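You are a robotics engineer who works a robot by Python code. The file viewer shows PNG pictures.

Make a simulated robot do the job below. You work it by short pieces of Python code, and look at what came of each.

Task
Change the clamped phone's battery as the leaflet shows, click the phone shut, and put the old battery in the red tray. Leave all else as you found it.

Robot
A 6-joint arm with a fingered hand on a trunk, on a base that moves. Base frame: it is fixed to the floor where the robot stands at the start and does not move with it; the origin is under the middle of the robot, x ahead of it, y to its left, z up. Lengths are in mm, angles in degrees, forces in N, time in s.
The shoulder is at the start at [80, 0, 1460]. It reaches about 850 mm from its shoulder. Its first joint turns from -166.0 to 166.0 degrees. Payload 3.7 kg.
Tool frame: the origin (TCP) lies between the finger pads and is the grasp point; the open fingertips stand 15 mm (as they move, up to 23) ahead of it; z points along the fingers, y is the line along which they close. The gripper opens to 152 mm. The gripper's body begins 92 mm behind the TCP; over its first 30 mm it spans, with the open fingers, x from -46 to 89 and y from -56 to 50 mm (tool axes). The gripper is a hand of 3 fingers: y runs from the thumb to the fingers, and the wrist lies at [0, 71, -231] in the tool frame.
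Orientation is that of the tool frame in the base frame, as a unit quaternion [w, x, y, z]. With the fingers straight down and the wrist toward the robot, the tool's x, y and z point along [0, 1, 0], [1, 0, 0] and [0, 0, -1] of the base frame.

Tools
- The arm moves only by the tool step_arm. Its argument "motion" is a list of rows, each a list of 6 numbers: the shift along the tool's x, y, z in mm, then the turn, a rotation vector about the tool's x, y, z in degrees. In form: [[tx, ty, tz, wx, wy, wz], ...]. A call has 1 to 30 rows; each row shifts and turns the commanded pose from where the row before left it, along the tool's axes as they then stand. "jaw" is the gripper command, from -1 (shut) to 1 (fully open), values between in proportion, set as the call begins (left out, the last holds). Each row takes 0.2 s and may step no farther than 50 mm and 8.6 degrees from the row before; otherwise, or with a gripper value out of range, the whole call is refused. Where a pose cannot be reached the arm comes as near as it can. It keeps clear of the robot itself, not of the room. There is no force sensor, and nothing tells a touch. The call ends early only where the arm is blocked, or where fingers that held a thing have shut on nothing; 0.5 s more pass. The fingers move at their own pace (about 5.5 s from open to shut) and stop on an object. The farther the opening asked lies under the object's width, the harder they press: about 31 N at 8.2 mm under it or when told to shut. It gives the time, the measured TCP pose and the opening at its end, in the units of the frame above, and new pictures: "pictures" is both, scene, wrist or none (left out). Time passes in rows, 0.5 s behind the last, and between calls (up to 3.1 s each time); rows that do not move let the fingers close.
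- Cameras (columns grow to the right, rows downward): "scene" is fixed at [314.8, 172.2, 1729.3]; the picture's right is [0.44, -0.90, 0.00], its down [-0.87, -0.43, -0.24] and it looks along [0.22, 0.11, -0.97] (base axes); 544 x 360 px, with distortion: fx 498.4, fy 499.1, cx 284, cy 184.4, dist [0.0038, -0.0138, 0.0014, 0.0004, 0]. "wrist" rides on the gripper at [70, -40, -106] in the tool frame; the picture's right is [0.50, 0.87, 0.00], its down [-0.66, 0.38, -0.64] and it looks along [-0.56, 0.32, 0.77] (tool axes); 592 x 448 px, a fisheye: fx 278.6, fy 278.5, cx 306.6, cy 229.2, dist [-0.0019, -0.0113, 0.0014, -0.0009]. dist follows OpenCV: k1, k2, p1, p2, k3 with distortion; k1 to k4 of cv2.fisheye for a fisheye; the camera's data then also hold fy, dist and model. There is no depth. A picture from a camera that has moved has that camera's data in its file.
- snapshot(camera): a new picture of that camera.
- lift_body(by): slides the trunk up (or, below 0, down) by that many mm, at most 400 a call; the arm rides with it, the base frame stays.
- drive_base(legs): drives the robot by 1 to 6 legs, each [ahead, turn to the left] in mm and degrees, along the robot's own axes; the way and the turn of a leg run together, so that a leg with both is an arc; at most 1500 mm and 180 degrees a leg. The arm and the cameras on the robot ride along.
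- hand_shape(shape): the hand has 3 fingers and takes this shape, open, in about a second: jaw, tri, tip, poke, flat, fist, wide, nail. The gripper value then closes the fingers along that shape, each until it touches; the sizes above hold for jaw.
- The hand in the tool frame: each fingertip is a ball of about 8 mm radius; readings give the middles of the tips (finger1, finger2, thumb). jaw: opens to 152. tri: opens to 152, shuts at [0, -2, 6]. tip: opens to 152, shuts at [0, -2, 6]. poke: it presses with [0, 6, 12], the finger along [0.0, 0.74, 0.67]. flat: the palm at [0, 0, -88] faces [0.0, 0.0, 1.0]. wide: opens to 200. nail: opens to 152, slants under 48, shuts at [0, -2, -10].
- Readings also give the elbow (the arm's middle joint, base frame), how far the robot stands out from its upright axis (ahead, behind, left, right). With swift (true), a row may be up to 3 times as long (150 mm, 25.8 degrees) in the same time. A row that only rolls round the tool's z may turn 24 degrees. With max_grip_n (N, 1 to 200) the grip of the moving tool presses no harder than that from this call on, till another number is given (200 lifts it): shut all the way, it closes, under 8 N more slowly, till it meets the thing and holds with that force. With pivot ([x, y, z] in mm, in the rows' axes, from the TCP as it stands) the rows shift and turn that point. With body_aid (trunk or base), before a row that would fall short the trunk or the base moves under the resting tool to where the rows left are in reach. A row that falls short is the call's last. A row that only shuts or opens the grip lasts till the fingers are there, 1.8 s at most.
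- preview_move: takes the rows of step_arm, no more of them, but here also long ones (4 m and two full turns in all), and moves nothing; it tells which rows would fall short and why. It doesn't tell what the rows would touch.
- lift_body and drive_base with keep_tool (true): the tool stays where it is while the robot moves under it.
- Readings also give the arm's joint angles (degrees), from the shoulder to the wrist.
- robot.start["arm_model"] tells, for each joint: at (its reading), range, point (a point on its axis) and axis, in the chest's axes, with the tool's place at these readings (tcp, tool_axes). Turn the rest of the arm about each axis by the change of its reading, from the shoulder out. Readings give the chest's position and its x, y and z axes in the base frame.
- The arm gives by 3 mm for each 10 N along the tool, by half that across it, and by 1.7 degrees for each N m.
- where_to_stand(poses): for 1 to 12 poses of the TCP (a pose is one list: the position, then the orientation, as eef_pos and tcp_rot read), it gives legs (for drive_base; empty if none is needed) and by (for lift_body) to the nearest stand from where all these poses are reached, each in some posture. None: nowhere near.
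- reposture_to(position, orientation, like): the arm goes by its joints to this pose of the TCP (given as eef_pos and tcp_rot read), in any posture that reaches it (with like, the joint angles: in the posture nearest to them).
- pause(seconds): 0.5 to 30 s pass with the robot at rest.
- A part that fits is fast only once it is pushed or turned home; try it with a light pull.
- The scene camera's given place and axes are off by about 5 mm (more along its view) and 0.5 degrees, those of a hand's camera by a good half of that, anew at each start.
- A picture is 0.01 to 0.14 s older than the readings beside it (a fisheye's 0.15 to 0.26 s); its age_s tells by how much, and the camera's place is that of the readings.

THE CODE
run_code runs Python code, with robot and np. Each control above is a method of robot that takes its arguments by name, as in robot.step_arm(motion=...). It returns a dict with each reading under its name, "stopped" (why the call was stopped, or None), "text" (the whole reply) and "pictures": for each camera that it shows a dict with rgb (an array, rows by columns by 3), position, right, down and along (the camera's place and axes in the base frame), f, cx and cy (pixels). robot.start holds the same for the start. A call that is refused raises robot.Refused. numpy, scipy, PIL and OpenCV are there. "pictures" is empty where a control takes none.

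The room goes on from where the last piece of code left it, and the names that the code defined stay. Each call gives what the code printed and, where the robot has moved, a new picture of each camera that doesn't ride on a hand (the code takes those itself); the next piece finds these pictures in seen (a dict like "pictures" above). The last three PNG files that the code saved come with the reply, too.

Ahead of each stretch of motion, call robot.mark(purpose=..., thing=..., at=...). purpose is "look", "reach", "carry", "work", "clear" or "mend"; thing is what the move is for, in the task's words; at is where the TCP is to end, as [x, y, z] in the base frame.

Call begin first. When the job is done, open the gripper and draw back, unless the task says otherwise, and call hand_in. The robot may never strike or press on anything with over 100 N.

Request:
begin()

```text
The code runs in /workdir/runs/start0.
time: 0.0
eef_pos: [561.2, -40.9, 980.4]
tcp_rot: [-0.001, 0.707, 0.707, 0.0]
grip_width: 151.7
shape: jaw
fingertips: [[73.2, 42.2, 5.7], [-72.8, 42.0, 6.1], [-0.3, -83.7, 6.1]]
joint angles: [4.3, 58.5, 0.0, 16.7, -3.1, -115.2, -4.6]
elbow: [390.3, -20.2, 1308.6]
trunk travel left (down, up): [-820.0, 20.0]
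robot x, y, heading: [-3.8, -4.3, -0.2]
stands out: [685.0, 268.0, 304.0, 304.0]
chest position: [0.7, 0.3, 1459.6]
chest axes: [[1.0, 0.0, 0.0], [0.0, 1.0, 0.0], [0.0, 0.0, 1.0]]
at 0 s; pictures: scene
```

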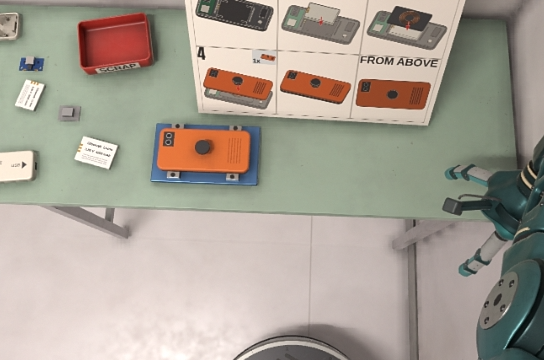

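```python
from PIL import Image
import cv2, json
s=robot.start
for k,v in s.items():
    if k!='pictures': print(k, v)
for k,p in s['pictures'].items():
    print(k,{a:b for a,b in p.items() if a!='rgb'})
def save(p,name,sc=2,box=None):
    im=Image.fromarray(p['rgb'] if isinstance(p,dict) else p)
    if box: im=im.crop(box)
    im=im.resize((int(im.width*sc),int(im.height*sc)),Image.LANCZOS); im.save(name)
r=robot.snapshot(camera='scene'); sc0=r['pictures']['scene']
save(sc0,'a.png',3)
r=robot.snapshot(camera='wrist'); w0=r['pictures']['wrist']
save(w0,'b.png',2)
print({a:b for a,b in w0.items() if a!='rgb'})
```

```text
stopped None
text time: 0.0
eef_pos: [561.2, -40.9, 980.4]
tcp_rot: [-0.001, 0.707, 0.707, 0.0]
grip_width: 151.7
shape: jaw
fingertips: [[73.2, 42.2, 5.7], [-72.8, 42.0, 6.1], [-0.3, -83.7, 6.1]]
joint angles: [4.3, 58.5, 0.0, 16.7, -3.1, -115.2, -4.6]
elbow: [390.3, -20.2, 1308.6]
trunk travel left (down, up): [-820.0, 20.0]
robot x, y, heading: [-3.8, -4.3, -0.2]
stands out: [685.0, 268.0, 304.0, 304.0]
chest position: [0.7, 0.3, 1459.6]
chest axes: [[1.0, 0.0, 0.0], [0.0, 1.0, 0.0], [0.0, 0.0, 1.0]]
time 0.0
eef_pos [561.2, -40.9, 980.4]
tcp_rot [-0.001, 0.707, 0.707, 0.0]
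grip_width 151.7
shape jaw
fingertips [[73.2, 42.2, 5.7], [-72.8, 42.0, 6.1], [-0.3, -83.7, 6.1]]
joint angles [4.3, 58.5, 0.0, 16.7, -3.1, -115.2, -4.6]
elbow [390.3, -20.2, 1308.6]
trunk travel left (down, up) [-820.0, 20.0]
robot x, y, heading [-3.8, -4.3, -0.2]
stands out [685.0, 268.0, 304.0, 304.0]
chest position [0.7, 0.3, 1459.6]
chest axes [[1.0, 0.0, 0.0], [0.0, 1.0, 0.0], [0.0, 0.0, 1.0]]
arm_model {'at': [4.31, 58.53, 0.0, 16.75, -3.06, -115.17, -4.61], 'range': [[-164.0, 164.0], [-66.0, 124.0], [0.0, 0.0], [2.0, 147.0], [-164.0, 164.0], [-115.0, 55.0], [-172.0, 172.0]], 'point': [[79.9, 0.0, 98.3], [79.9, 0.0, 0.1], [167.0, -6.6, -53.4], [388.5, -23.3, -148.2], [460.3, -28.7, -203.4], [632.0, -41.6, -248.6], [587.0, -41.6, -302.2]], 'axis': [[0.0, 0.0, -1.0], [-0.0752, -0.9972, 0.0], [0.0, 0.0, 0.0], [-0.0752, -0.9972, 0.0], [0.9644, -0.0727, -0.2541], [-0.0616, -0.9968, 0.0517], [-0.6428, 0.0, -0.7661]], 'slides': [False, False, False, False, False, False, False], 'tcp': [561.3, -41.6, -479.2], 'tool_axes': [[0.0, 1.0, 0.0], [1.0, 0.0, 0.0], [0.0, 0.0, -1.0]]}
scene {'position': array([ 314.8,  172.2, 1729.3]), 'right': array([ 0.4383, -0.8988,  0.    ]), 'down': array([-0.8725, -0.4254, -0.2402]), 'along': array([ 0.2159,  0.1053, -0.9707]), 'f': 498.4, 'cx': 284.0, 'cy': 184.4, 'fy': 499.1, 'dist': array([ 0.0038, -0.0138,  0.0014,  0.0004,  0.    ]), 'model': 'radial', 'age_s': 0.073}
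wrist {'position': array([ 520.9,   28.8, 1086.7]), 'right': array([0.8665, 0.4991, 0.0009]), 'down': array([ 0.3811, -0.6628,  0.6445]), 'along': array([ 0.3223, -0.5582, -0.7645]), 'f': 278.6, 'cx': 306.6, 'cy': 229.2, 'fy': 278.5, 'dist': array([-0.0019, -0.0113,  0.0014, -0.0009]), 'model': 'fisheye', 'age_s': 0.23}
{'position': array([ 520.9,   28.8, 1086.7]), 'right': array([0.8665, 0.4991, 0.0009]), 'down': array([ 0.3811, -0.6628,  0.6445]), 'along': array([ 0.3223, -0.5582, -0.7645]), 'f': 278.6, 'cx': 306.6, 'cy': 229.2, 'fy': 278.5, 'dist': array([-0.0019, -0.0113,  0.0014, -0.0009]), 'model': 'fisheye', 'age_s': 0.23}
at 0 s; pictures: a.png, b.png
```

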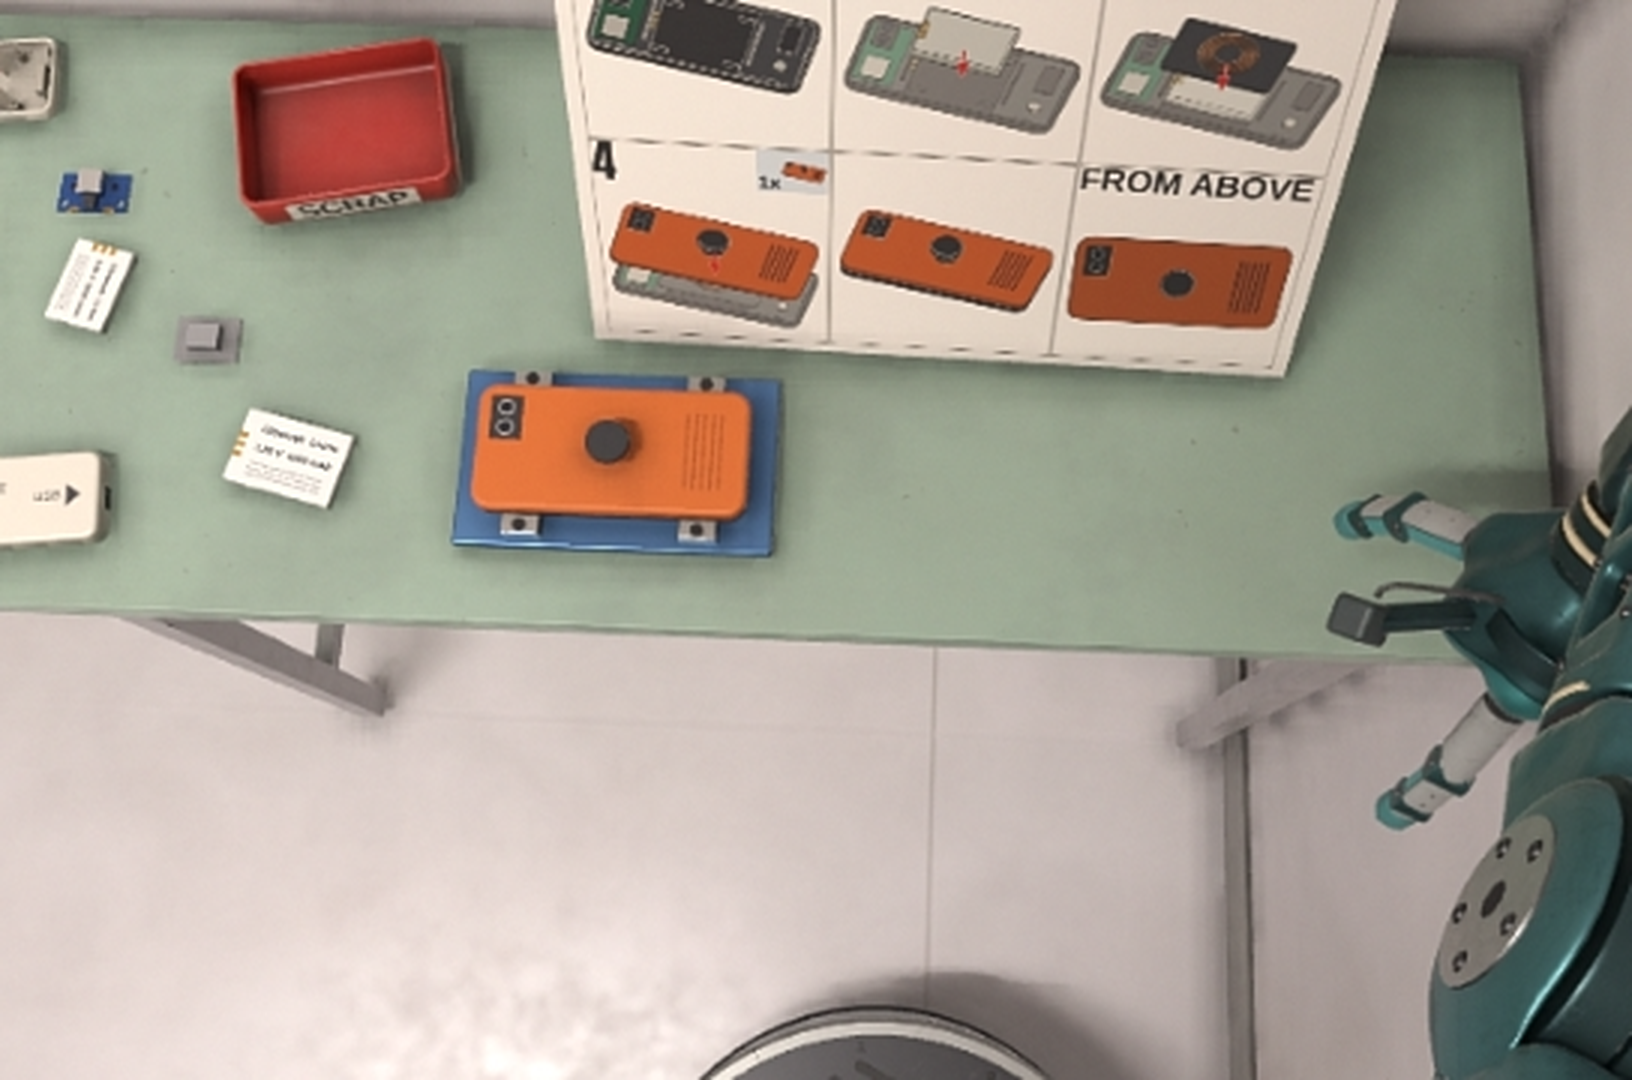

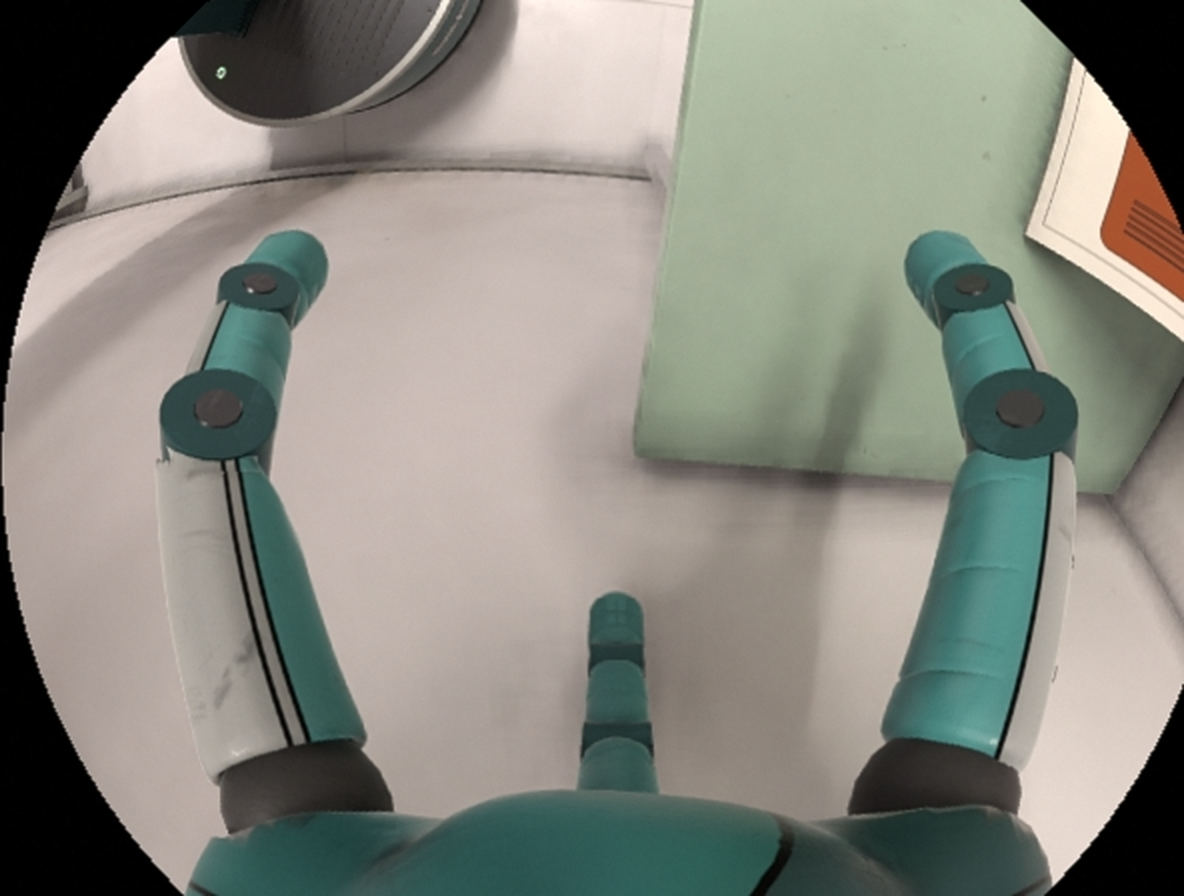

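```python
from scipy.spatial.transform import Rotation as Rot
def ray(p,u,v):
    K=np.array([[p['f'],0,p['cx']],[0,p['fy'],p['cy']],[0,0,1.]])
    pt=np.array([[[u,v]]],float)
    if p['model']=='fisheye':
        xd=(u-p['cx'])/p['f']; yd=(v-p['cy'])/p['fy']; td=np.hypot(xd,yd); t=td; k=p['dist']
        for _ in range(20):
            t=td/(1+k[0]*t**2+k[1]*t**4+k[2]*t**6+k[3]*t**8)
        c=np.array([np.sin(t)*xd/max(td,1e-9),np.sin(t)*yd/max(td,1e-9),np.cos(t)])
    else:
        x,y=cv2.undistortPoints(pt,K,np.array(p['dist']))[0,0]; c=np.array([x,y,1.])
    d=c[0]*np.array(p['right'])+c[1]*np.array(p['down'])+c[2]*np.array(p['along'])
    return np.array(p['position'],float),d/np.linalg.norm(d)
def onz(p,u,v,z):
    o,d=ray(p,u,v); return o+d*(z-o[2])/d[2]
def proj(p,P):
    P=np.asarray(P,float); Q=P-np.array(p['position'])
    x=Q@np.array(p['right']); y=Q@np.array(p['down']); z=Q@np.array(p['along']); k=p['dist']
    if p['model']=='fisheye':
        r=np.hypot(x,y); t=np.arctan2(r,z); td=t*(1+k[0]*t**2+k[1]*t**4+k[2]*t**6+k[3]*t**8)
        a=td*x/np.maximum(r,1e-9); b=td*y/np.maximum(r,1e-9)
    else:
        x=x/z;y=y/z;r2=x*x+y*y; g=1+k[0]*r2+k[1]*r2**2+k[4]*r2**3
        a=x*g+2*k[2]*x*y+k[3]*(r2+2*x*x); b=y*g+k[2]*(r2+2*y*y)+2*k[3]*x*y
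    return np.stack([a*p['f']+p['cx'],b*p['fy']+p['cy']],-1)
def tri(*obs):
    A=np.zeros((3,3));b=np.zeros(3);L=[]
    for p,u,v in obs:
        o,d=ray(p,u,v);M=np.eye(3)-np.outer(d,d);A+=M;b+=M@o;L.append((o,M))
    X=np.linalg.solve(A,b); return X,[round(float(np.linalg.norm(M@(X-o))),2) for o,M in L]
np.set_printoptions(precision=2,suppress=True)
print(tri((sc0,1285/3-.33,377/3-.33),(w0,1027/2-.25,236/2-.25)))
print(tri((sc0,1194/3-.33,442/3-.33),(w0,984/2-.25,98/2-.25)))
print(tri((sc0,1235/3-.33,429/3-.33),(w0,986/2-.25,156/2-.25)))
print(tri((sc0,1520/3-.33,60/3-.33),(w0,1113/2-.25,492/2-.25)))
def avg(cam,n=8):
    ps=[robot.snapshot(camera=cam)['pictures'][cam] for _ in range(n)]
    p=dict(ps[-1]); p['rgb']=np.mean([q['rgb'].astype(float) for q in ps],0).round().astype(np.uint8); 
    return p
scA=avg('scene',4)
print(np.abs(scA['rgb'].astype(int)-sc0['rgb']).mean())
save(scA,'a.png',6,(180,0,470,135))
save(scA,'b.png',6,(0,0,270,200))
```

```text
(array([714.56,  82.24, 874.25]), [6.01, 6.01])
(array([650.75, 113.56, 875.31]), [5.74, 5.74])
(array([671.54,  95.04, 870.37]), [5.75, 5.75])
(array([995.92,  28.35, 858.45]), [7.77, 7.77])
0.6795955882352941
at 0 s; pictures: a.png, b.png
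```

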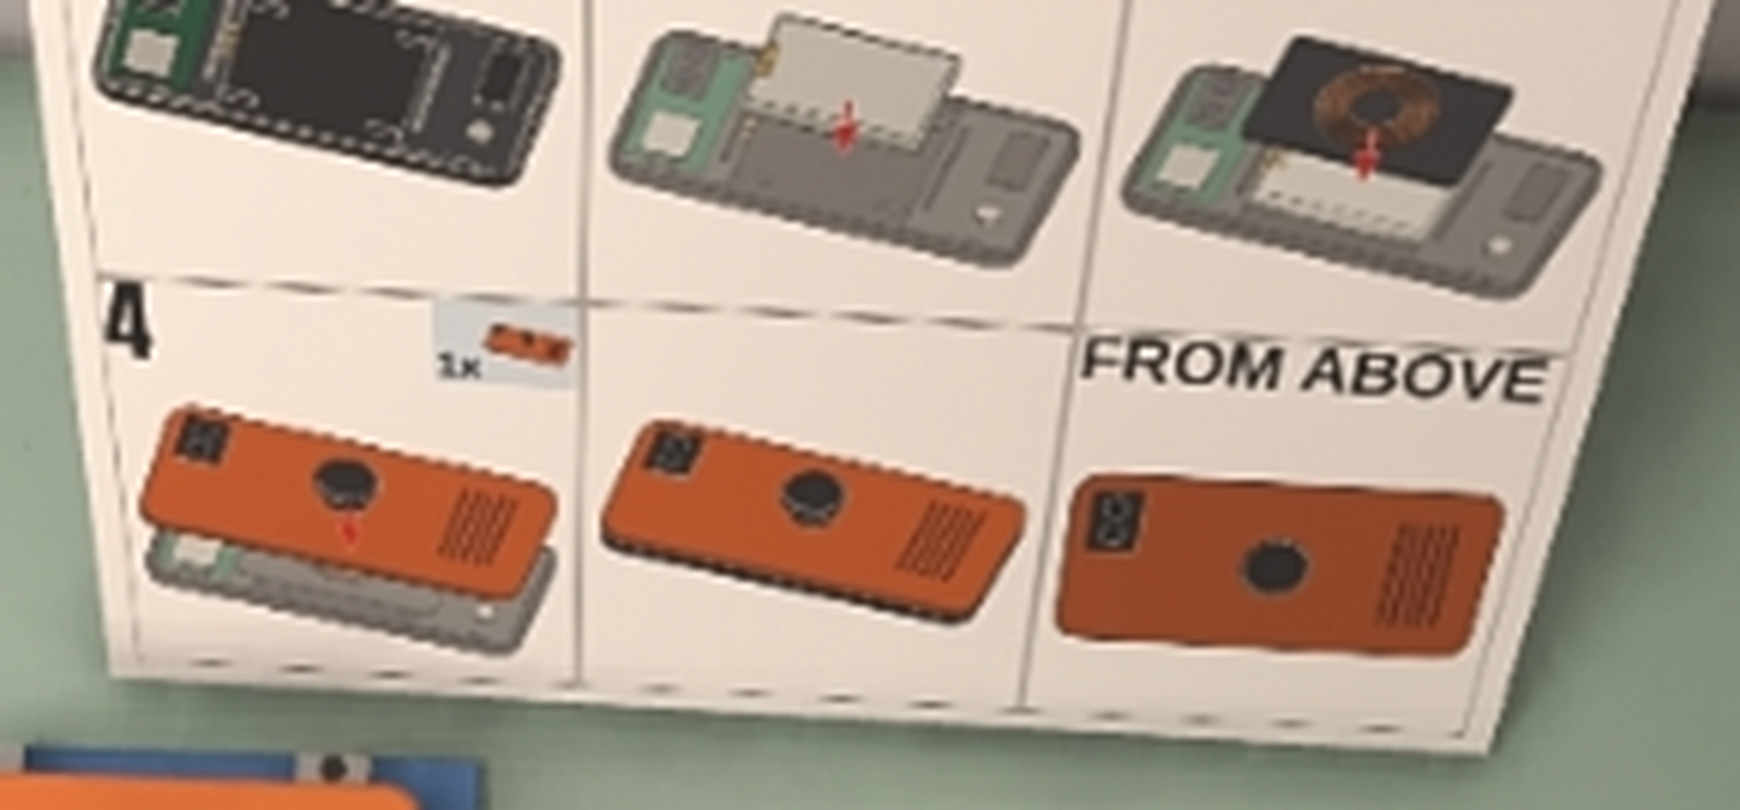

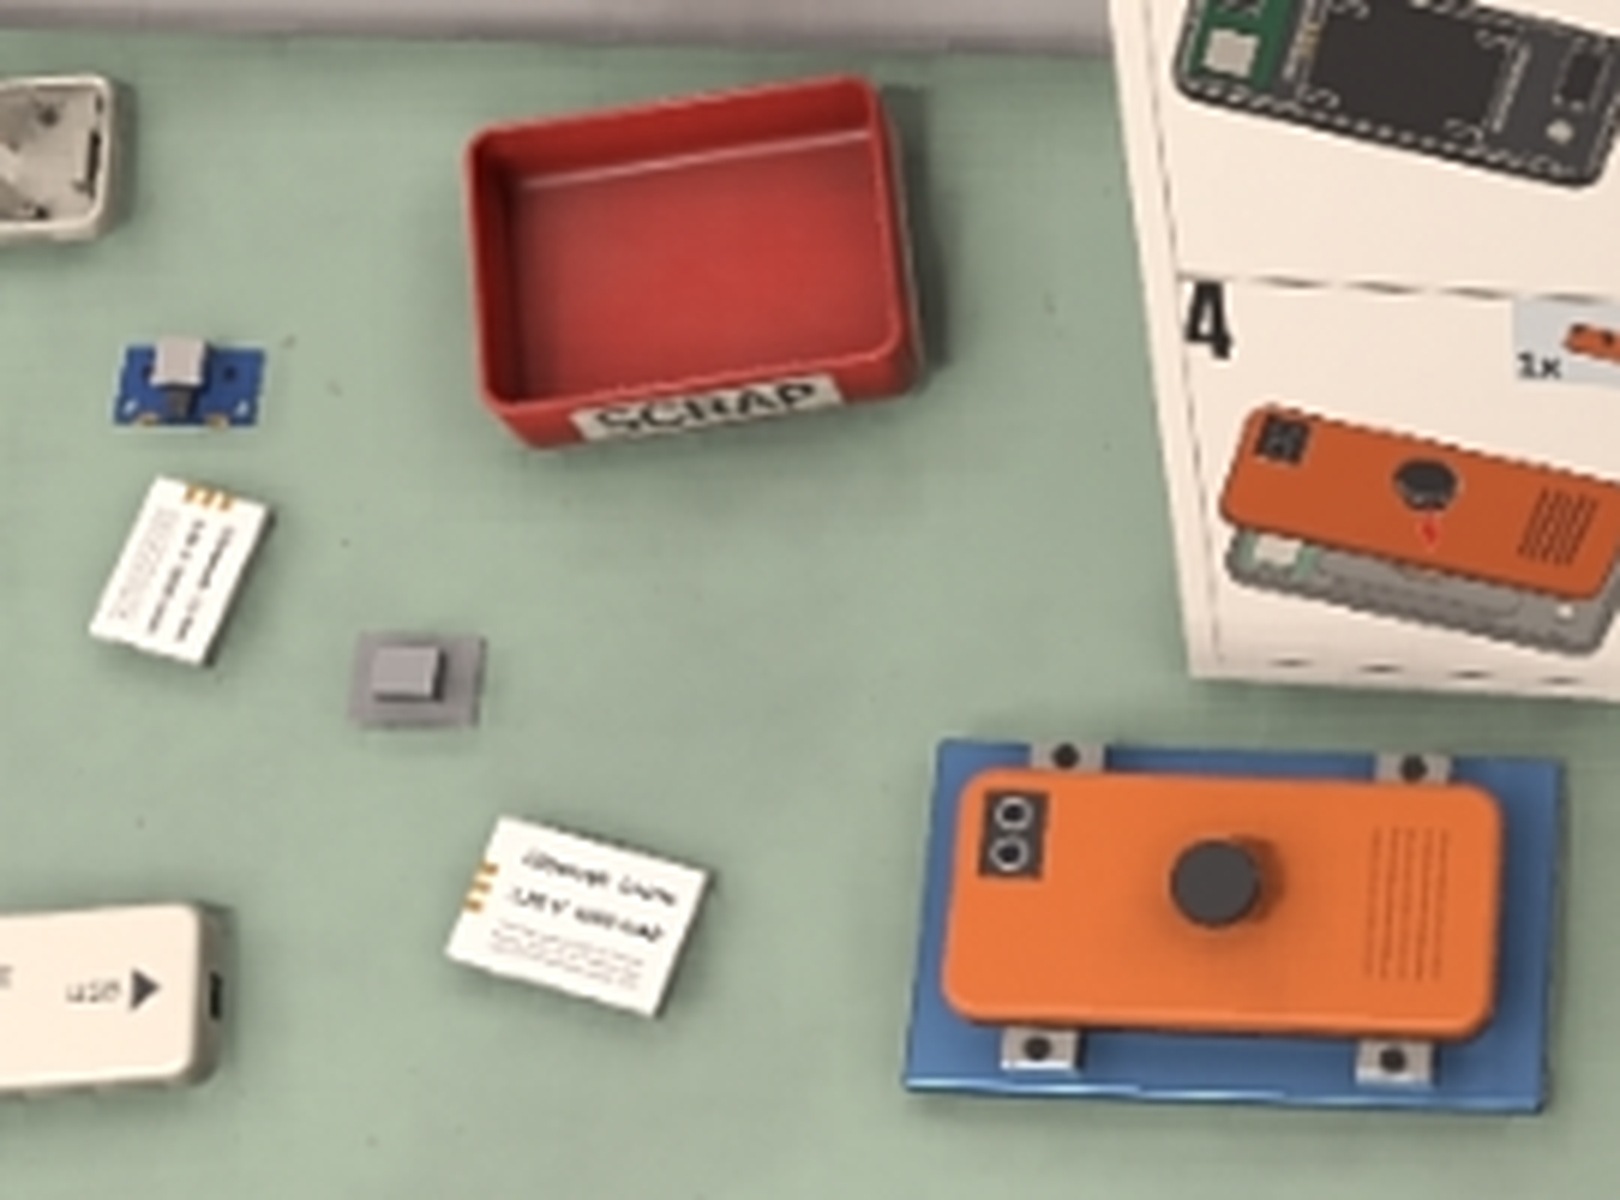

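```python
def S(u,v,z,sc=6,o=(0,0)): return onz(sc0,(u+.5)/sc-.5+o[0],(v+.5)/sc-.5+o[1],z)
T=870
for n,u,v,z in [('knob',1213,884,T+40),('cov TL',955,768,T+22),('cov TR',1505,785,T+22),('cov BR',1495,1035,T+22),('cov BL',940,1020,T+22),
 ('plate TL',940,740,T+6),('plate TR',1562,762,T+6),('plate BR',1543,1100,T+6),('plate BL',905,1080,T+6),
 ('b1',502,815,T+6),('b1',712,872,T+6),('b1',657,1016,T+6),('b1',445,955,T+6),
 ('b2',160,477,T+6),('b2',271,505,T+6),('b2',203,662,T+6),('b2',90,630,T+6),
 ('tray',465,135,T+35),('tray',875,72,T+35),('tray',900,355,T+35),('tray',490,415,T+35),
 ('leaf BL',1192,678,T),('shield',405,672,T+10),('pcb',180,365,T+10),('white',215,990,T+15)]:
    print(n,S(u,v,z))
for n,u,v in [('edge',0,610),('edge',1400,662),('leaf BR',1285,377),('back',0,15),('backR',1520,60)]:
    print(n,S(u,v,T,3))
print('base front',S(910,1010,200,3), 'leg',S(385,712,0,3),S(1180,745,0,3),'wall',S(1240,670,0,3),S(1240,1070,0,3))
```

```text
knob [494.66 417.87 910.  ]
cov TL [496.9  509.28 892.  ]
cov TR [563.65 360.03 892.  ]
cov BR [493.96 327.88 892.  ]
cov BL [427.35 474.95 892.  ]
plate TL [506.23 524.24 876.  ]
plate TR [582.53 351.44 876.  ]
plate BR [485.93 309.18 876.  ]
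plate BL [409.01 480.95 876.  ]
b1 [427.55 631.15 876.  ]
b1 [439.67 564.98 876.  ]
b1 [393.87 556.76 876.  ]
b1 [382.47 623.29 876.  ]
b2 [475.86 785.22 876.  ]
b2 [482.94 748.97 876.  ]
b2 [429.78 739.44 876.  ]
b2 [423.49 776.46 876.  ]
tray [608.64 742.78 905.  ]
tray [683.13 639.53 905.  ]
tray [602.41 584.43 905.  ]
tray [531.05 685.82 905.  ]
leaf BL [559.07 467.12 870.  ]
shield [453.35 679.66 880.  ]
pcb [509.9  797.71 880.  ]
white [343.02 673.75 885.  ]
edge [256.48 701.01 870.  ]
edge [587.48 -48.5  870.  ]
leaf BR [721.41  77.43 870.  ]
back [587.72 924.19 870.  ]
backR [989.76  22.63 870.  ]
base front [267.01  86.94 200.  ] leg [292.12 765.71   0.  ] [661.35 -78.64   0.  ] wall [ 772.65 -107.5     0.  ] [ 362.8  -276.31    0.  ]
at 0 s; pictures: none, as the robot has not moved
```

```python
from scipy.optimize import least_squares
am=s['arm_model']; q0=np.array(am['at']); PT=np.array(am['point']); AX=np.array(am['axis']); RG=np.array(am['range'])
def fk(q):
    R=np.eye(3); t=np.zeros(3); pts=[]
    for i in range(7):
        pts.append(R@PT[i]+t)
        if i==2: continue
        Ri=Rot.from_rotvec(AX[i]/np.linalg.norm(AX[i])*np.radians(q[i]-q0[i])).as_matrix()
        t=t+R@(PT[i]-Ri@PT[i]); R=R@Ri
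    return R@np.array(am['tcp'])+t, R@np.array(am['tool_axes']).T, np.array(pts)
IDX=[0,1,3,4,5,6]
def ik(p,R,qs):
    def full(x): q=np.zeros(7); q[IDX]=x; return q
    def f(x):
        a,B,_=fk(full(x)); return np.r_[a-p,300*Rot.from_matrix(B@R.T).as_rotvec()]
    x0=np.clip(np.array(qs)[IDX],RG[IDX,0]+.01,RG[IDX,1]-.01)
    r=least_squares(f,x0,bounds=(RG[IDX,0],RG[IDX,1]),max_nfev=60); return full(r.x),np.linalg.norm(r.fun)
def Rdown(az):  # tool y points along azimuth az (deg), fingers down
    a=np.radians(az); y=np.array([np.cos(a),np.sin(a),0]); z=np.array([0,0,-1.]); return np.stack([np.cross(y,z),y,z],1)
TH=24.0
N=np.array([np.cos(np.radians(TH)),np.sin(np.radians(TH)),0]); L=np.array([-N[1],N[0],0]); Z=np.array([0,0,1.])
def W(n,l,z): return n*N+l*L+z*Z
def nl(P): return np.array([P@N,P@L,P[2]])
# leaflet lean
BL=S(1192,678,T); BR=S(1285,377,T,3)
def plane_n(p,a,b): return np.cross(ray(p,*a)[1],ray(p,*b)[1])
d=np.cross(plane_n(sc0,(1192/6,678/6),(1110/6,0)),plane_n(sc0,(1285/3,377/3),(1397/3,0))); d/=np.linalg.norm(d); d*=np.sign(d[2])
print('leaflet up dir',nl(d),nl(BL),nl(BR))
def test(bn,bl,hd,zc,poses,qs=q0):
    Rb=Rot.from_euler('z',hd,degrees=True).as_matrix(); o=W(bn,bl,zc)
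    for name,P,az in poses:
        q,e=ik(Rb.T@(P-o),Rb.T@Rdown(az),qs); print('  ',name,q.round(0),round(e,1))
poses=[('phone',W(622,182,885),24),('phoneUp',W(622,182,1000),24),('bat',W(616,376,872),10),('tray',W(815,360,885),60),('trayUp',W(815,360,960),60),('cover',W(600,0,890),24)]
for st in [(200,200,24,1400),(250,220,24,1400),(250,220,24,1350),(220,220,40,1350)]:
    print(st); test(*st,poses)
def quat(R): x,y,z,w=Rot.from_matrix(R).as_quat(); return [w,x,y,z]
print(robot.where_to_stand(poses=[list(map(float,P))+quat(Rdown(az)) for _,P,az in poses])['text'])
```

```text
leaflet up dir [ 0.51 -0.01  0.86] [700.74 199.34 870.  ] [ 690.54 -222.69  870.  ]
(200, 200, 24, 1400)
   phone [   2.   49.    0.   16.   -2. -115.   -3.] 82.9
   phoneUp [   3.   64.    0.    2.   -2. -115.   -3.] 131.5
   bat [ -23.   32.    0.   50.   25. -115.   42.] 50.3
   tray [ -19.   59.    0.   13.  -11. -104.  -17.] 63.0
   trayUp [ -19.   65.    0.   13.  -12. -112.  -18.] 41.1
   cover [  27.   45.    0.   29.  -19. -115.  -30.] 65.8
(250, 220, 24, 1400)
   phone [   6.   47.    0.   15.   -4. -115.   -6.] 114.0
   phoneUp [   6.   61.    0.    2.   -4. -115.   -7.] 166.6
   bat [ -25.   14.    0.   78.   27. -115.   48.] 74.4
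   tray [ -18.   57.    0.   13.  -12. -106.  -17.] 24.8
   trayUp [ -19.   64.    0.   13.  -12. -115.  -19.] 1.5
   cover [  35.   29.    0.   54.  -25. -115.  -42.] 84.6
(250, 220, 24, 1350)
   phone [   6.   57.    0.    2.   -4. -115.   -6.] 133.5
   phoneUp [   7.   64.    0.    2.   -5. -115.   -8.] 196.9
   bat [ -22.   49.    0.   20.   24. -115.   38.] 119.8
   tray [ -19.   62.    0.   13.  -12. -112.  -18.] 8.5
   trayUp [ -19.   74.    0.    2.  -12. -115.  -19.] 8.2
   cover [  33.   60.    0.    2.  -21. -110.  -32.] 108.1
(220, 220, 40, 1350)
   phone [  25.   60.    0.    2.   -6. -114.   -8.] 109.6
   phoneUp [  26.   67.    0.    2.   -7. -115.  -12.] 169.4
   bat [  -1.   53.    0.   15.   21. -115.   32.] 103.9
   tray [   1.   63.    0.   13.  -14. -110.  -21.] 26.8
   trayUp [   1.   72.    0.    7.  -14. -115.  -22.] 9.3
   cover [  49.   62.    0.    2.  -21. -108.  -32.] 80.7
legs: None
by: None
at 0 s; pictures: scene
```

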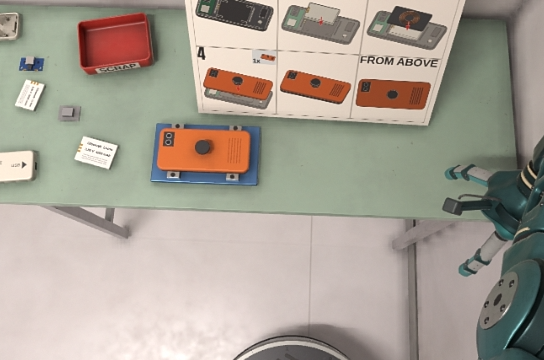

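```python
rng=np.random.default_rng(0)
def allik(p,R,n=14):
    sols=[]
    for i in range(n):
        qs=np.array([-np.degrees(np.arctan2(p[1],p[0]-80)),rng.uniform(30,100),0,rng.uniform(40,100),rng.uniform(-160,160),rng.uniform(-110,50),rng.uniform(-170,170)])
        q,e=ik(p,R,qs)
        if e<0.5 and not any(np.abs(q-x).max()<2 for x in sols): sols.append(q)
    return sols
print(fk(q0+np.array([0,0,0,40,0,0,0]))[2]); print(fk(q0+np.array([0,20,0,0,0,0,0]))[2])
for zc in (1460,1300):
  for x in (450,600):
    for az in (60,90,135,160,180):
        print(zc,x,az,[list(q.round(0).astype(int)) for q in allik(np.array([x,0,885-zc]),Rdown(az),8)].__repr__().replace('np.int64',''))
```

```text
[[  79.9     0.     98.3 ]
 [  79.9     0.      0.1 ]
 [ 167.     -6.6   -53.4 ]
 [ 388.5   -23.3  -148.2 ]
 [ 478.88  -30.1  -144.2 ]
 [ 639.39  -42.16  -68.15]
 [ 639.21  -45.54 -138.05]]
[[  79.9     0.     98.3 ]
 [  79.9     0.      0.1 ]
 [ 179.99   -7.58  -20.3 ]
 [ 420.47  -25.71  -33.41]
 [ 506.76  -32.2   -60.65]
 [ 683.52  -45.49  -44.24]
 [ 659.5   -47.07 -109.95]]
1460 450 60 [[(-9), (20), (0), (70), (-33), (-114), (-59)]]
1460 450 90 [[(-11), (13), (0), (80), (-40), (-99), (-84)]]
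1460 450 135 [[(-9), (4), (0), (92), (-33), (-73), (-123)]]
1460 450 160 [[(-5), (1), (0), (96), (-18), (-61), (-152)]]
1460 450 180 []
1460 600 60 []
1460 600 90 []
1460 600 135 [[(-6), (34), (0), (45), (-36), (-57), (-115)]]
1460 600 160 [[(-3), (29), (0), (54), (-20), (-48), (-148)], [(-3), (29), (0), (54), (160), (48), (32)]]
1460 600 180 []
1300 450 60 []
1300 450 90 []
1300 450 135 [[(-9), (11), (0), (119), (-32), (-102), (-141)]]
1300 450 160 [[(-5), (9), (0), (123), (-16), (-94), (-162)]]
1300 450 180 []
1300 600 60 []
1300 600 90 [[(-8), (44), (0), (61), (-42), (-107), (-94)]]
1300 600 135 [[(-6), (34), (0), (81), (-30), (-87), (-135)]]
1300 600 160 [[(-3), (31), (0), (87), (-15), (-80), (-159)]]
1300 600 180 []
at 0 s; pictures: none, as the robot has not moved
```

```python
def arc(sl,th):
    a=np.radians(th); return np.array([sl/a*np.sin(a),sl/a*(1-np.cos(a)),0])
qs=np.array([0,10,0,85,-25,-65,-140.])
poses=[('phone',W(622,182,880),204),('phoneUp',W(622,182,1000),204),('bat',W(616,376,866),190),('tray',W(820,360,875),200),('trayUp',W(820,360,950),200),('cover',W(605,-10,890),165),('coil',W(605,-130,866),150)]
for sl,th in [(181,47),(220,40),(240,36)]:
  for zc in (1460,1400):
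    b=nl(arc(sl,th)); print(sl,th,zc,b); test(b[0],b[1],th,zc,poses,qs)
```

```text
181 47 1460 [175.96  -1.54   0.  ]
   phone [  -4.    7.    0.   88.  -20.  -59. -148.] 0.0
   phoneUp [  -4.   10.    0.  110.  -17.  -83. -157.] 0.0
   bat [-28.  36.   0.  38. -41. -61. -99.] 0.0
   tray [ -10.   52.    0.   14.  -43.  -32. -112.] 80.4
   trayUp [ -11.   58.    0.   14.  -37.  -39. -120.] 48.2
   cover [  22.    0.    0.   98.  -26.  -68. -137.] 0.0
   coil [  41.    5.    0.   86.  -26.  -60. -138.] 0.0
181 47 1400 [175.96  -1.54   0.  ]
   phone [  -4.    7.    0.  100.  -18.  -71. -153.] 0.0
   phoneUp [  -4.   15.    0.  118.  -17.  -96. -161.] 0.0
   bat [ -28.   31.    0.   60.  -37.  -75. -111.] 0.0
   tray [ -11.   57.    0.   14.  -38.  -38. -119.] 54.1
   trayUp [ -11.   63.    0.   14.  -33.  -45. -125.] 28.0
   cover [  22.    1.    0.  110.  -25.  -79. -142.] 0.0
   coil [  41.    6.    0.   99.  -23.  -72. -143.] 0.0
220 40 1460 [215.03 -15.04   0.  ]
   phone [ -18.    2.    0.   93.  -24.  -63. -141.] 0.0
   phoneUp [ -18.    6.    0.  115.  -21.  -87. -151.] 0.0
   bat [-40.  34.   0.  42. -41. -67. -96.] 0.0
   tray [ -22.   51.    0.   14.  -44.  -35. -108.] 64.3
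   trayUp [ -22.   58.    0.   14.  -38.  -43. -116.] 31.9
   cover [  10.   -7.    0.  105.  -29.  -70. -132.] 0.0
   coil [  32.   -3.    0.   96.  -26.  -62. -136.] 0.0
220 40 1400 [215.03 -15.04   0.  ]
   phone [ -18.    3.    0.  105.  -22.  -75. -147.] 0.0
   phoneUp [ -18.   11.    0.  123.  -21.  -99. -156.] 0.0
   bat [ -40.   30.    0.   62.  -38.  -79. -107.] 0.0
   tray [ -22.   56.    0.   14.  -39.  -41. -115.] 37.8
   trayUp [ -22.   63.    0.   14.  -34.  -49. -121.] 11.5
   cover [  10.   -5.    0.  117.  -27.  -82. -138.] 0.0
   coil [  32.   -2.    0.  108.  -24.  -74. -142.] 0.0
240 36 1460 [234.78 -24.68   0.  ]
   phone [ -27.    1.    0.   95.  -26.  -65. -137.] 0.0
   phoneUp [ -27.    5.    0.  117.  -24.  -89. -148.] 0.0
   bat [-48.  34.   0.  41. -42. -68. -93.] 0.0
   tray [ -28.   51.    0.   14.  -45.  -37. -106.] 59.1
   trayUp [ -28.   58.    0.   14.  -39.  -44. -114.] 26.6
   cover [   2.  -10.    0.  108.  -31.  -72. -128.] 0.0
   coil [  26.   -7.    0.  100.  -27.  -63. -135.] 0.0
240 36 1400 [234.78 -24.68   0.  ]
   phone [ -27.    2.    0.  107.  -24.  -77. -143.] 0.0
   phoneUp [ -27.   10.    0.  125.  -24. -101. -153.] 0.0
   bat [ -48.   30.    0.   62.  -39.  -81. -104.] 0.0
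   tray [ -28.   56.    0.   14.  -40.  -43. -112.] 32.5
   trayUp [ -28.   63.    0.   14.  -35.  -51. -119.] 6.2
   cover [   2.   -8.    0.  120.  -29.  -84. -135.] 0.0
   coil [  26.   -6.    0.  113.  -25.  -75. -141.] 0.0
at 0 s; pictures: none, as the robot has not moved
```

```python
def Rq(q): return Rot.from_quat([q[1],q[2],q[3],q[0]]).as_matrix()
def rows_from(p,R,seq):
    rows=[]
    for p2,R2 in seq:
        rows.append([float(x) for x in np.r_[R.T@(p2-p),np.degrees(Rot.from_matrix(R.T@R2).as_rotvec())]]); p,R=p2,R2
    return rows
cp=np.array(s['eef_pos']); cR=Rq(s['tcp_rot'])
sl,th=255,57
b=arc(sl,th); Rb=Rot.from_euler('z',th,degrees=True).as_matrix()
poses=[('phoneUp',W(622,182,990),204),('phone',W(622,182,880),204),('phoneUp',W(622,182,950),204),('bat',W(616,376,866),190),('trayUp',W(815,360,950),204),('tray',W(815,360,872),204),('phoneUp',W(622,182,950),204),('coilUp',W(615,20,950),165),('coil',W(615,20,866),165),('cover',W(610,-130,890),150)]
bb=nl(b); test(bb[0],bb[1],th,1460,poses,qs)
seq=[(np.array([520,-20,990.]),Rdown(30)),(np.array([470,0,990.]),Rdown(90))]+[(Rb.T@(P-b),Rb.T@Rdown(az)) for _,P,az in poses]
print(robot.preview_move(motion=rows_from(cp,cR,seq))['text'])
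print(robot.where_to_stand(poses=[list(map(float,P))+quat(R) for P,R in seq[2:]])['text'])
print(robot.where_to_stand(poses=[list(map(float,P))+quat(Rdown(az)) for _,P,az in poses])['text'])
```

```text
phoneUp [   7.   -2.    0.  122.  -17.  -84. -157.] 0.0
   phone [   7.   -5.    0.  101.  -19.  -61. -150.] 0.0
   phoneUp [   7.   -4.    0.  115.  -17.  -75. -155.] 0.0
   bat [ -21.   20.    0.   66.  -39.  -73. -104.] 0.0
   trayUp [  -1.   46.    0.   36.  -28.  -51. -134.] 0.0
   tray [  -1.   49.    0.   14.  -41.  -33. -117.] 25.2
   phoneUp [   7.   -4.    0.  115.  -17.  -75. -155.] 0.0
   coilUp [  33.   -7.    0.  119.  -25.  -80. -143.] 0.0
   coil [  33.   -8.    0.  101.  -27.  -63. -135.] 0.0
   cover [  61.   -1.    0.  100.  -19.  -63. -150.] 0.0
would fall short: row 1, 2, 3, 4, 5, 6, 7, 8 (row 1: joint 3 at its end (1 is at the shoulder); short by 43.0 mm and 27.0 degrees; another posture of the arm reaches the last pose; with body_aid the robot looks for a place from which the rows are in reach)
fingertips at the last pose, as now bent (base frame): [[151.0, -287.0, 884.0], [297.0, -280.0, 884.0], [231.0, -409.0, 884.0]]
legs: [[0.0, 18.4], [237.2, 0.0], [0.0, -18.4]]
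by: 0.0
legs: [[0.0, 56.3], [540.8, 0.0], [0.0, -56.3]]
by: 0.0
at 0 s; pictures: scene
```

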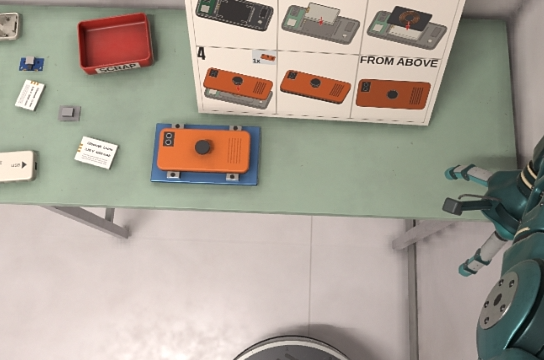

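```python
C0=np.array([0,0,1459.6])
def jpath(qa,qb,n,C=C0,Rc=np.eye(3)):
    out=[]
    for i in range(1,n+1):
        p,R,_=fk(qa+(qb-qa)*i/n); out.append((Rc@p+C,Rc@R))
    return out
for sl,th in [(255,57),(290,57)]:
    b=arc(sl,th); Rb=Rot.from_euler('z',th,degrees=True).as_matrix(); bb=nl(b); print(bb)
    test(bb[0],bb[1],th,1460,poses,qs)
    qU,_=ik(Rb.T@(poses[0][1]-b)-C0,Rb.T@Rdown(204),qs)
    seq=jpath(q0,qU,8)+[(Rb.T@(P-b),Rb.T@Rdown(az)) for _,P,az in poses[1:]]
    print(robot.preview_move(motion=rows_from(cp,cR,seq))['text'])
for p,R in jpath(q0,qU,8): print(nl(p),'after drive',nl(Rb@p+b),'z',nl(Rb@R[:,2]),'cam',nl(Rb@(p+R@[70,-40,-106])+b),nl(Rb@R@[-.56,.32,.77]))
```

```text
[243.86  19.19   0.  ]
   phoneUp [   7.   -2.    0.  122.  -17.  -84. -157.] 0.0
   phone [   7.   -5.    0.  101.  -19.  -61. -150.] 0.0
   phoneUp [   7.   -4.    0.  115.  -17.  -75. -155.] 0.0
   bat [ -21.   20.    0.   66.  -39.  -73. -104.] 0.0
   trayUp [  -1.   46.    0.   36.  -28.  -51. -134.] 0.0
   tray [  -1.   49.    0.   14.  -41.  -33. -117.] 25.2
   phoneUp [   7.   -4.    0.  115.  -17.  -75. -155.] 0.0
   coilUp [  33.   -7.    0.  119.  -25.  -80. -143.] 0.0
   coil [  33.   -8.    0.  101.  -27.  -63. -135.] 0.0
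   cover [  61.   -1.    0.  100.  -19.  -63. -150.] 0.0
would fall short: row 13 (row 13: the arm is stretched; short by 49.0 mm and 0.0 degrees; another posture of the arm reaches the last pose; with body_aid the robot looks for a place from which the rows are in reach)
fingertips at the last pose, as now bent (base frame): [[151.0, -287.0, 884.0], [297.0, -280.0, 884.0], [231.0, -409.0, 884.0]]
[277.33  21.83   0.  ]
   phoneUp [   4.   -7.    0.  127.  -18.  -85. -155.] 0.0
   phone [   4.  -10.    0.  106.  -21.  -62. -146.] 0.0
   phoneUp [   4.   -9.    0.  120.  -19.  -76. -152.] 0.0
   bat [ -25.   16.    0.   73.  -39.  -77. -103.] 0.0
   trayUp [  -3.   37.    0.   54.  -26.  -60. -137.] 0.0
   tray [  -3.   48.    0.   14.  -42.  -35. -114.] 4.3
   phoneUp [   4.   -9.    0.  120.  -19.  -76. -152.] 0.0
   coilUp [  33.  -13.    0.  124.  -24.  -79. -143.] 0.0
   coil [  33.  -14.    0.  106.  -27.  -62. -135.] 0.0
   cover [  65.   -6.    0.  104.  -16.  -62. -155.] 0.0
would fall short: row 13 (row 13: the arm is stretched; short by 4.0 mm and 0.0 degrees; another posture of the arm reaches the last pose; with body_aid the robot looks for a place from which the rows are in reach)
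fingertips at the last pose, as now bent (base frame): [[122.0, -271.0, 884.0], [267.0, -264.0, 884.0], [201.0, -393.0, 884.0]]
[ 521.28 -254.33  955.78] after drive [774.54 320.49 955.78] z [ 0.02  0.21 -0.98] cam [ 693.31  313.71 1061.1 ] [ 0.65  0.04 -0.77]
[ 530.24 -237.59  942.03] after drive [765.38 337.12 942.03] z [-0.01  0.36 -0.93] cam [ 686.26  289.35 1037.91] [ 0.63  0.35 -0.69]
[ 522.14 -219.06  935.65] after drive [745.43 340.42 935.65] z [-0.07  0.45 -0.89] cam [ 680.39  259.26 1018.84] [ 0.53  0.61 -0.6 ]
[ 498.62 -202.23  934.15] after drive [718.5  329.86 934.15] z [-0.14  0.47 -0.87] cam [ 677.03  226.43 1007.08] [ 0.34  0.79 -0.52]
[ 462.94 -190.46  936.77] after drive [689.21 306.35 936.77] z [-0.19  0.41 -0.89] cam [ 675.91  193.56 1006.32] [ 0.12  0.87 -0.49]
[ 419.19 -186.2   944.81] after drive [661.8  271.98 944.81] z [-0.19  0.31 -0.93] cam [ 675.17  162.75 1019.83] [-0.09  0.85 -0.53]
[ 371.24 -190.33  961.26] after drive [639.14 229.52 961.26] z [-0.13  0.16 -0.98] cam [ 671.72  135.37 1049.64] [-0.25  0.74 -0.63]
[ 322.05 -201.83  990.  ] after drive [622. 182. 990.] z [-0.  0. -1.] cam [ 662.  112. 1096.] [-0.32  0.56 -0.77]
at 0 s; pictures: scene
```

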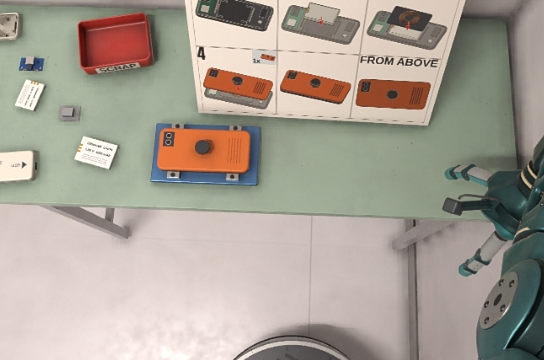

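```python
from scipy.optimize import minimize
sl,th=300,57
b=arc(sl,th); Rb=Rot.from_euler('z',th,degrees=True).as_matrix(); print(nl(b))
qU,e=ik(Rb.T@(W(610,150,1000)-b)-C0,Rb.T@Rdown(180),qs); print(qU,e)
CAMP=np.array([70,-40,-106.]); CAMR=np.array([[.5,.866,0],[-.663,.383,-.643],[-.557,.321,.766]])
def fakecam(p,R):
    c=dict(w0); c['position']=p+R@CAMP; c['right'],c['down'],c['along']=(R@CAMR.T).T; return c
up=W(.51,0,.86); LB=W(695,-12,870)
def cost(x,pr=False):
    q=np.zeros(7); q[IDX]=x; p,R,_=fk(q); p=p+C0; c=fakecam(p,R)
    uv=proj(c,LB+up*230); dist=np.linalg.norm(c['position']-(LB+up*230))
    tips=[p+R@np.array(t) for t in s['fingertips']]
    clr=min(min((t-LB)@W(-.86,0,.51),t[2]-870) for t in tips)
    w=np.array([2,2,0,2,1,1,.7])
    if pr: print(q,uv,dist,clr,nl(p),nl(c['position']),nl(c['along']))
    return np.linalg.norm(w*(q-q0))+np.linalg.norm(w*(q-qU))+.02*(uv[0]-306)**2+.05*max(0,uv[1]-235)**2+.02*max(0,dist-380)**2+.1*max(0,90-clr)**2+.01*max(0,1180-c['position'][2])**2
r=minimize(cost,((q0+qU)/2)[IDX]+[0,10,10,0,20,0],bounds=RG[IDX]+[3,-3]); cost(r.x,True); qL=np.zeros(7); qL[IDX]=r.x
pU=fk(qU)[0]+C0
for f in np.linspace(.1,1,7):
    print(nl(Rot.from_euler('z',th*f,degrees=True).apply(pU)+arc(sl*f,th*f)))
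for p,R in jpath(q0,qL,5)+jpath(qL,qU,5): print(nl(p))
```

```text
[286.89  22.58   0.  ]
[   2.55   -8.55    0.    131.7   -31.73  -96.09 -136.76] 2.993782457518612e-13
[ -26.8    39.24    0.     85.12   47.05  -96.78 -131.26] [305.58 228.95] 277.8602187708986 240.43274118006045 [ 521.66  193.88 1209.47] [ 572.3    74.91 1177.58] [-0.38  0.88  0.29]
[ 329.43 -183.31 1000.  ]
[ 395.34 -147.47 1000.  ]
[ 455.19 -102.23 1000.  ]
[ 507.66  -48.59 1000.  ]
[ 551.56   12.25 1000.  ]
[ 585.93   78.94 1000.  ]
[ 610.  150. 1000.]
[ 593.74 -162.6  1005.84]
[ 640.79  -47.84 1062.62]
[ 632.23   57.24 1126.89]
[ 584.02  138.18 1178.26]
[ 521.66  193.88 1209.47]
[ 525.86  113.61 1127.52]
[ 504.31   24.1  1062.66]
[ 454.96  -64.97 1018.41]
[ 379.4  -143.35  997.18]
[ 282.84 -201.58 1000.  ]
at 0 s; pictures: none, as the robot has not moved
```

```python
LB=W(695,-12,870); up=W(.51,0,.86); tgt=LB+up*215
res=[]
w=np.array([2,2,0,2,1,1,.7])
for caz in (30,40,50,60):
  for pit in (20,30,38):
    for dist in (360,420):
      for off in (0,10):
        a=np.radians(caz); 
        d=np.array([np.cos(a)*np.cos(np.radians(pit)),np.sin(a)*np.cos(np.radians(pit)),-np.sin(np.radians(pit))])
        cpos=tgt-d*dist
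        R=Rot.from_rotvec(np.array([np.sin(a),-np.cos(a),0])*np.radians(50-pit-off)).as_matrix()@Rdown(caz+60)
        p=cpos-R@CAMP
        q,e=ik(p-C0,R,np.array([0,20,0,80,-40,-95,-90.]))
        if e<.5 and q[5]>-112: res.append((np.linalg.norm(w*(q-q0))+np.linalg.norm(w*(q-qU)),caz,pit,dist,off,q,nl(p)))
print(np.linalg.norm(w*(q0-qU)))
for x in sorted(res,key=lambda x:x[0])[:20]: print(x)
```

```text
283.91307006490996
(np.float64(302.45862050122435), 60, 20, 360, 0, array([ -10.74,   37.82,    0.  ,   89.91,  -16.61,  -96.71, -106.61]), array([ 630.54, -138.94, 1126.54]))
(np.float64(302.97507112539614), 60, 20, 420, 0, array([  -5.05,   34.94,    0.  ,  101.23,  -13.94, -103.73, -113.01]), array([ 584.93, -172.08, 1147.06]))
(np.float64(303.49284834139837), 60, 20, 420, 10, array([  -8.01,   36.29,    0.  ,   95.97,  -22.75, -104.58, -117.09]), array([ 576.19, -178.43, 1126.52]))
(np.float64(304.8768053705073), 60, 20, 360, 10, array([ -13.28,   39.99,    0.  ,   83.25,  -24.5 ,  -97.98, -109.52]), array([ 621.8 , -145.29, 1105.99]))
(np.float64(306.65393968742956), 50, 20, 360, 0, array([ -16.61,   34.  ,    0.  ,   97.64,  -24.89, -104.67,  -96.4 ]), array([ 611.15, -106.78, 1126.54]))
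(np.float64(308.4093741612744), 50, 20, 360, 10, array([ -18.54,   36.63,    0.  ,   90.04,  -31.19, -106.85,  -99.84]), array([ 601.43, -111.52, 1105.99]))
(np.float64(314.1045696706401), 60, 30, 360, 0, array([ -15.48,   47.76,    0.  ,   80.75,  -25.91, -103.51, -110.16]), array([ 643.26, -129.7 , 1162.87]))
(np.float64(315.88600416134875), 60, 30, 420, 0, array([ -11.  ,   45.83,    0.  ,   93.23,  -25.17, -111.64, -117.98]), array([ 601.22, -160.25, 1192.87]))
(np.float64(317.98204348635034), 50, 30, 360, 0, array([ -20.17,   45.15,    0.  ,   86.54,  -32.78, -111.78, -101.52]), array([ 625.27,  -99.89, 1162.87]))
(np.float64(318.0792030044968), 60, 30, 420, 10, array([ -13.34,   46.68,    0.  ,   87.38,  -33.59, -111.29, -122.42]), array([ 589.72, -168.6 , 1174.51]))
(np.float64(318.40194204386376), 60, 30, 360, 10, array([ -17.49,   49.67,    0.  ,   73.13,  -33.36, -103.68, -113.07]), array([ 631.76, -138.06, 1144.51]))
(np.float64(327.4838582720363), 60, 38, 360, 0, array([ -19.15,   56.67,    0.  ,   68.26,  -32.81, -105.37, -111.6 ]), array([ 656.98, -119.73, 1189.62]))
(np.float64(334.71033471346186), 60, 38, 360, 10, array([ -20.76,   58.8 ,    0.  ,   59.3 ,  -39.7 , -104.86, -113.77]), array([ 643.53, -129.5 , 1173.42]))
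at 0 s; pictures: none, as the robot has not moved
```

```python
LOG=[]; PICS={}
def brief(r):
    global last
    last=r; LOG.append({k:v for k,v in r.items() if k not in('pictures','text')})
    e=np.array(r['eef_pos'])-cp; er=np.degrees(Rot.from_matrix(Rq(r['tcp_rot'])@cR.T).as_rotvec())
    print('t',r['time'],'nl',nl(np.array(r['eef_pos'])),'err',nl(e),nl(er),'grip',r['grip_width'],'tips',r['fingertips'],'q',r['joint angles'],'chest',r['chest position'],'STOP' if r['stopped'] else '',r['stopped'] or '')
def go(seq,pic=None,**kw):
    global cp,cR
    rows=rows_from(cp,cR,seq)
    for x in rows: assert np.linalg.norm(x[:3])<=50 and np.linalg.norm(x[3:])<=8.6,x
    assert len(rows)<=30,len(rows)
    r=robot.step_arm(motion=rows,**kw)
    cp,cR=seq[-1]; brief(r)
    if r['stopped']: print(r['text'])
    if pic: shot(pic)
    return r
def shot(name):
    r=robot.snapshot(camera='wrist'); p=dict(r['pictures']['wrist']); 
    src=r if 'eef_pos' in r else last
    p['tcp']=np.array(src['eef_pos']); p['R']=Rq(src['tcp_rot']); p['tips']=np.array(src['fingertips']); p['cp']=cp.copy(); p['cR']=cR.copy(); PICS[name]=p; return p
def ease(n): t=np.arange(1,n+1)/n; return .35*t+.65*(3*t*t-2*t**3)
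def jp(qa,qb,n,C=C0,Rc=np.eye(3)):
    return [(Rc@fk(qa+(qb-qa)*f)[0]+C,Rc@fk(qa+(qb-qa)*f)[1]) for f in ease(n)]
qL=np.array([-18.5,36.6,0,90,-31.2,-106.8,-99.8])
seq=jp(q0,qL,20)
print([nl(p).round(0).tolist() for p,R in seq[::3]])
pv=robot.preview_move(motion=rows_from(cp,cR,seq))['text']; print(pv)
if 'fall short: row' not in pv:
    robot.mark(purpose='look',thing='leaflet',at=[float(x) for x in seq[-1][0]])
    go(seq,'leaf'); save(PICS['leaf'],'a.png',3)
```

```text
[[503.0, -264.0, 981.0], [539.0, -252.0, 988.0], [580.0, -227.0, 1005.0], [609.0, -191.0, 1030.0], [619.0, -156.0, 1059.0], [614.0, -129.0, 1084.0], [604.0, -114.0, 1102.0]]
every row is in reach
fingertips at the last pose, as now bent (base frame): [[515.0, 160.0, 1085.0], [647.0, 204.0, 1129.0], [627.0, 66.0, 1086.0]]
t 4.4 nl [ 601.35 -112.95 1105.3 ] err [-0.02 -1.02 -0.31] [-0.07 -0.19 -0.21] grip 151.7 tips [[73.2, 42.2, 5.7], [-72.8, 42.0, 6.1], [-0.3, -83.7, 6.1]] q [-18.5, 36.3, 0.0, 90.2, -31.4, -106.6, -99.5] chest [0.4, 0.4, 1459.7]
at 4 s; pictures: scene, a.png
```

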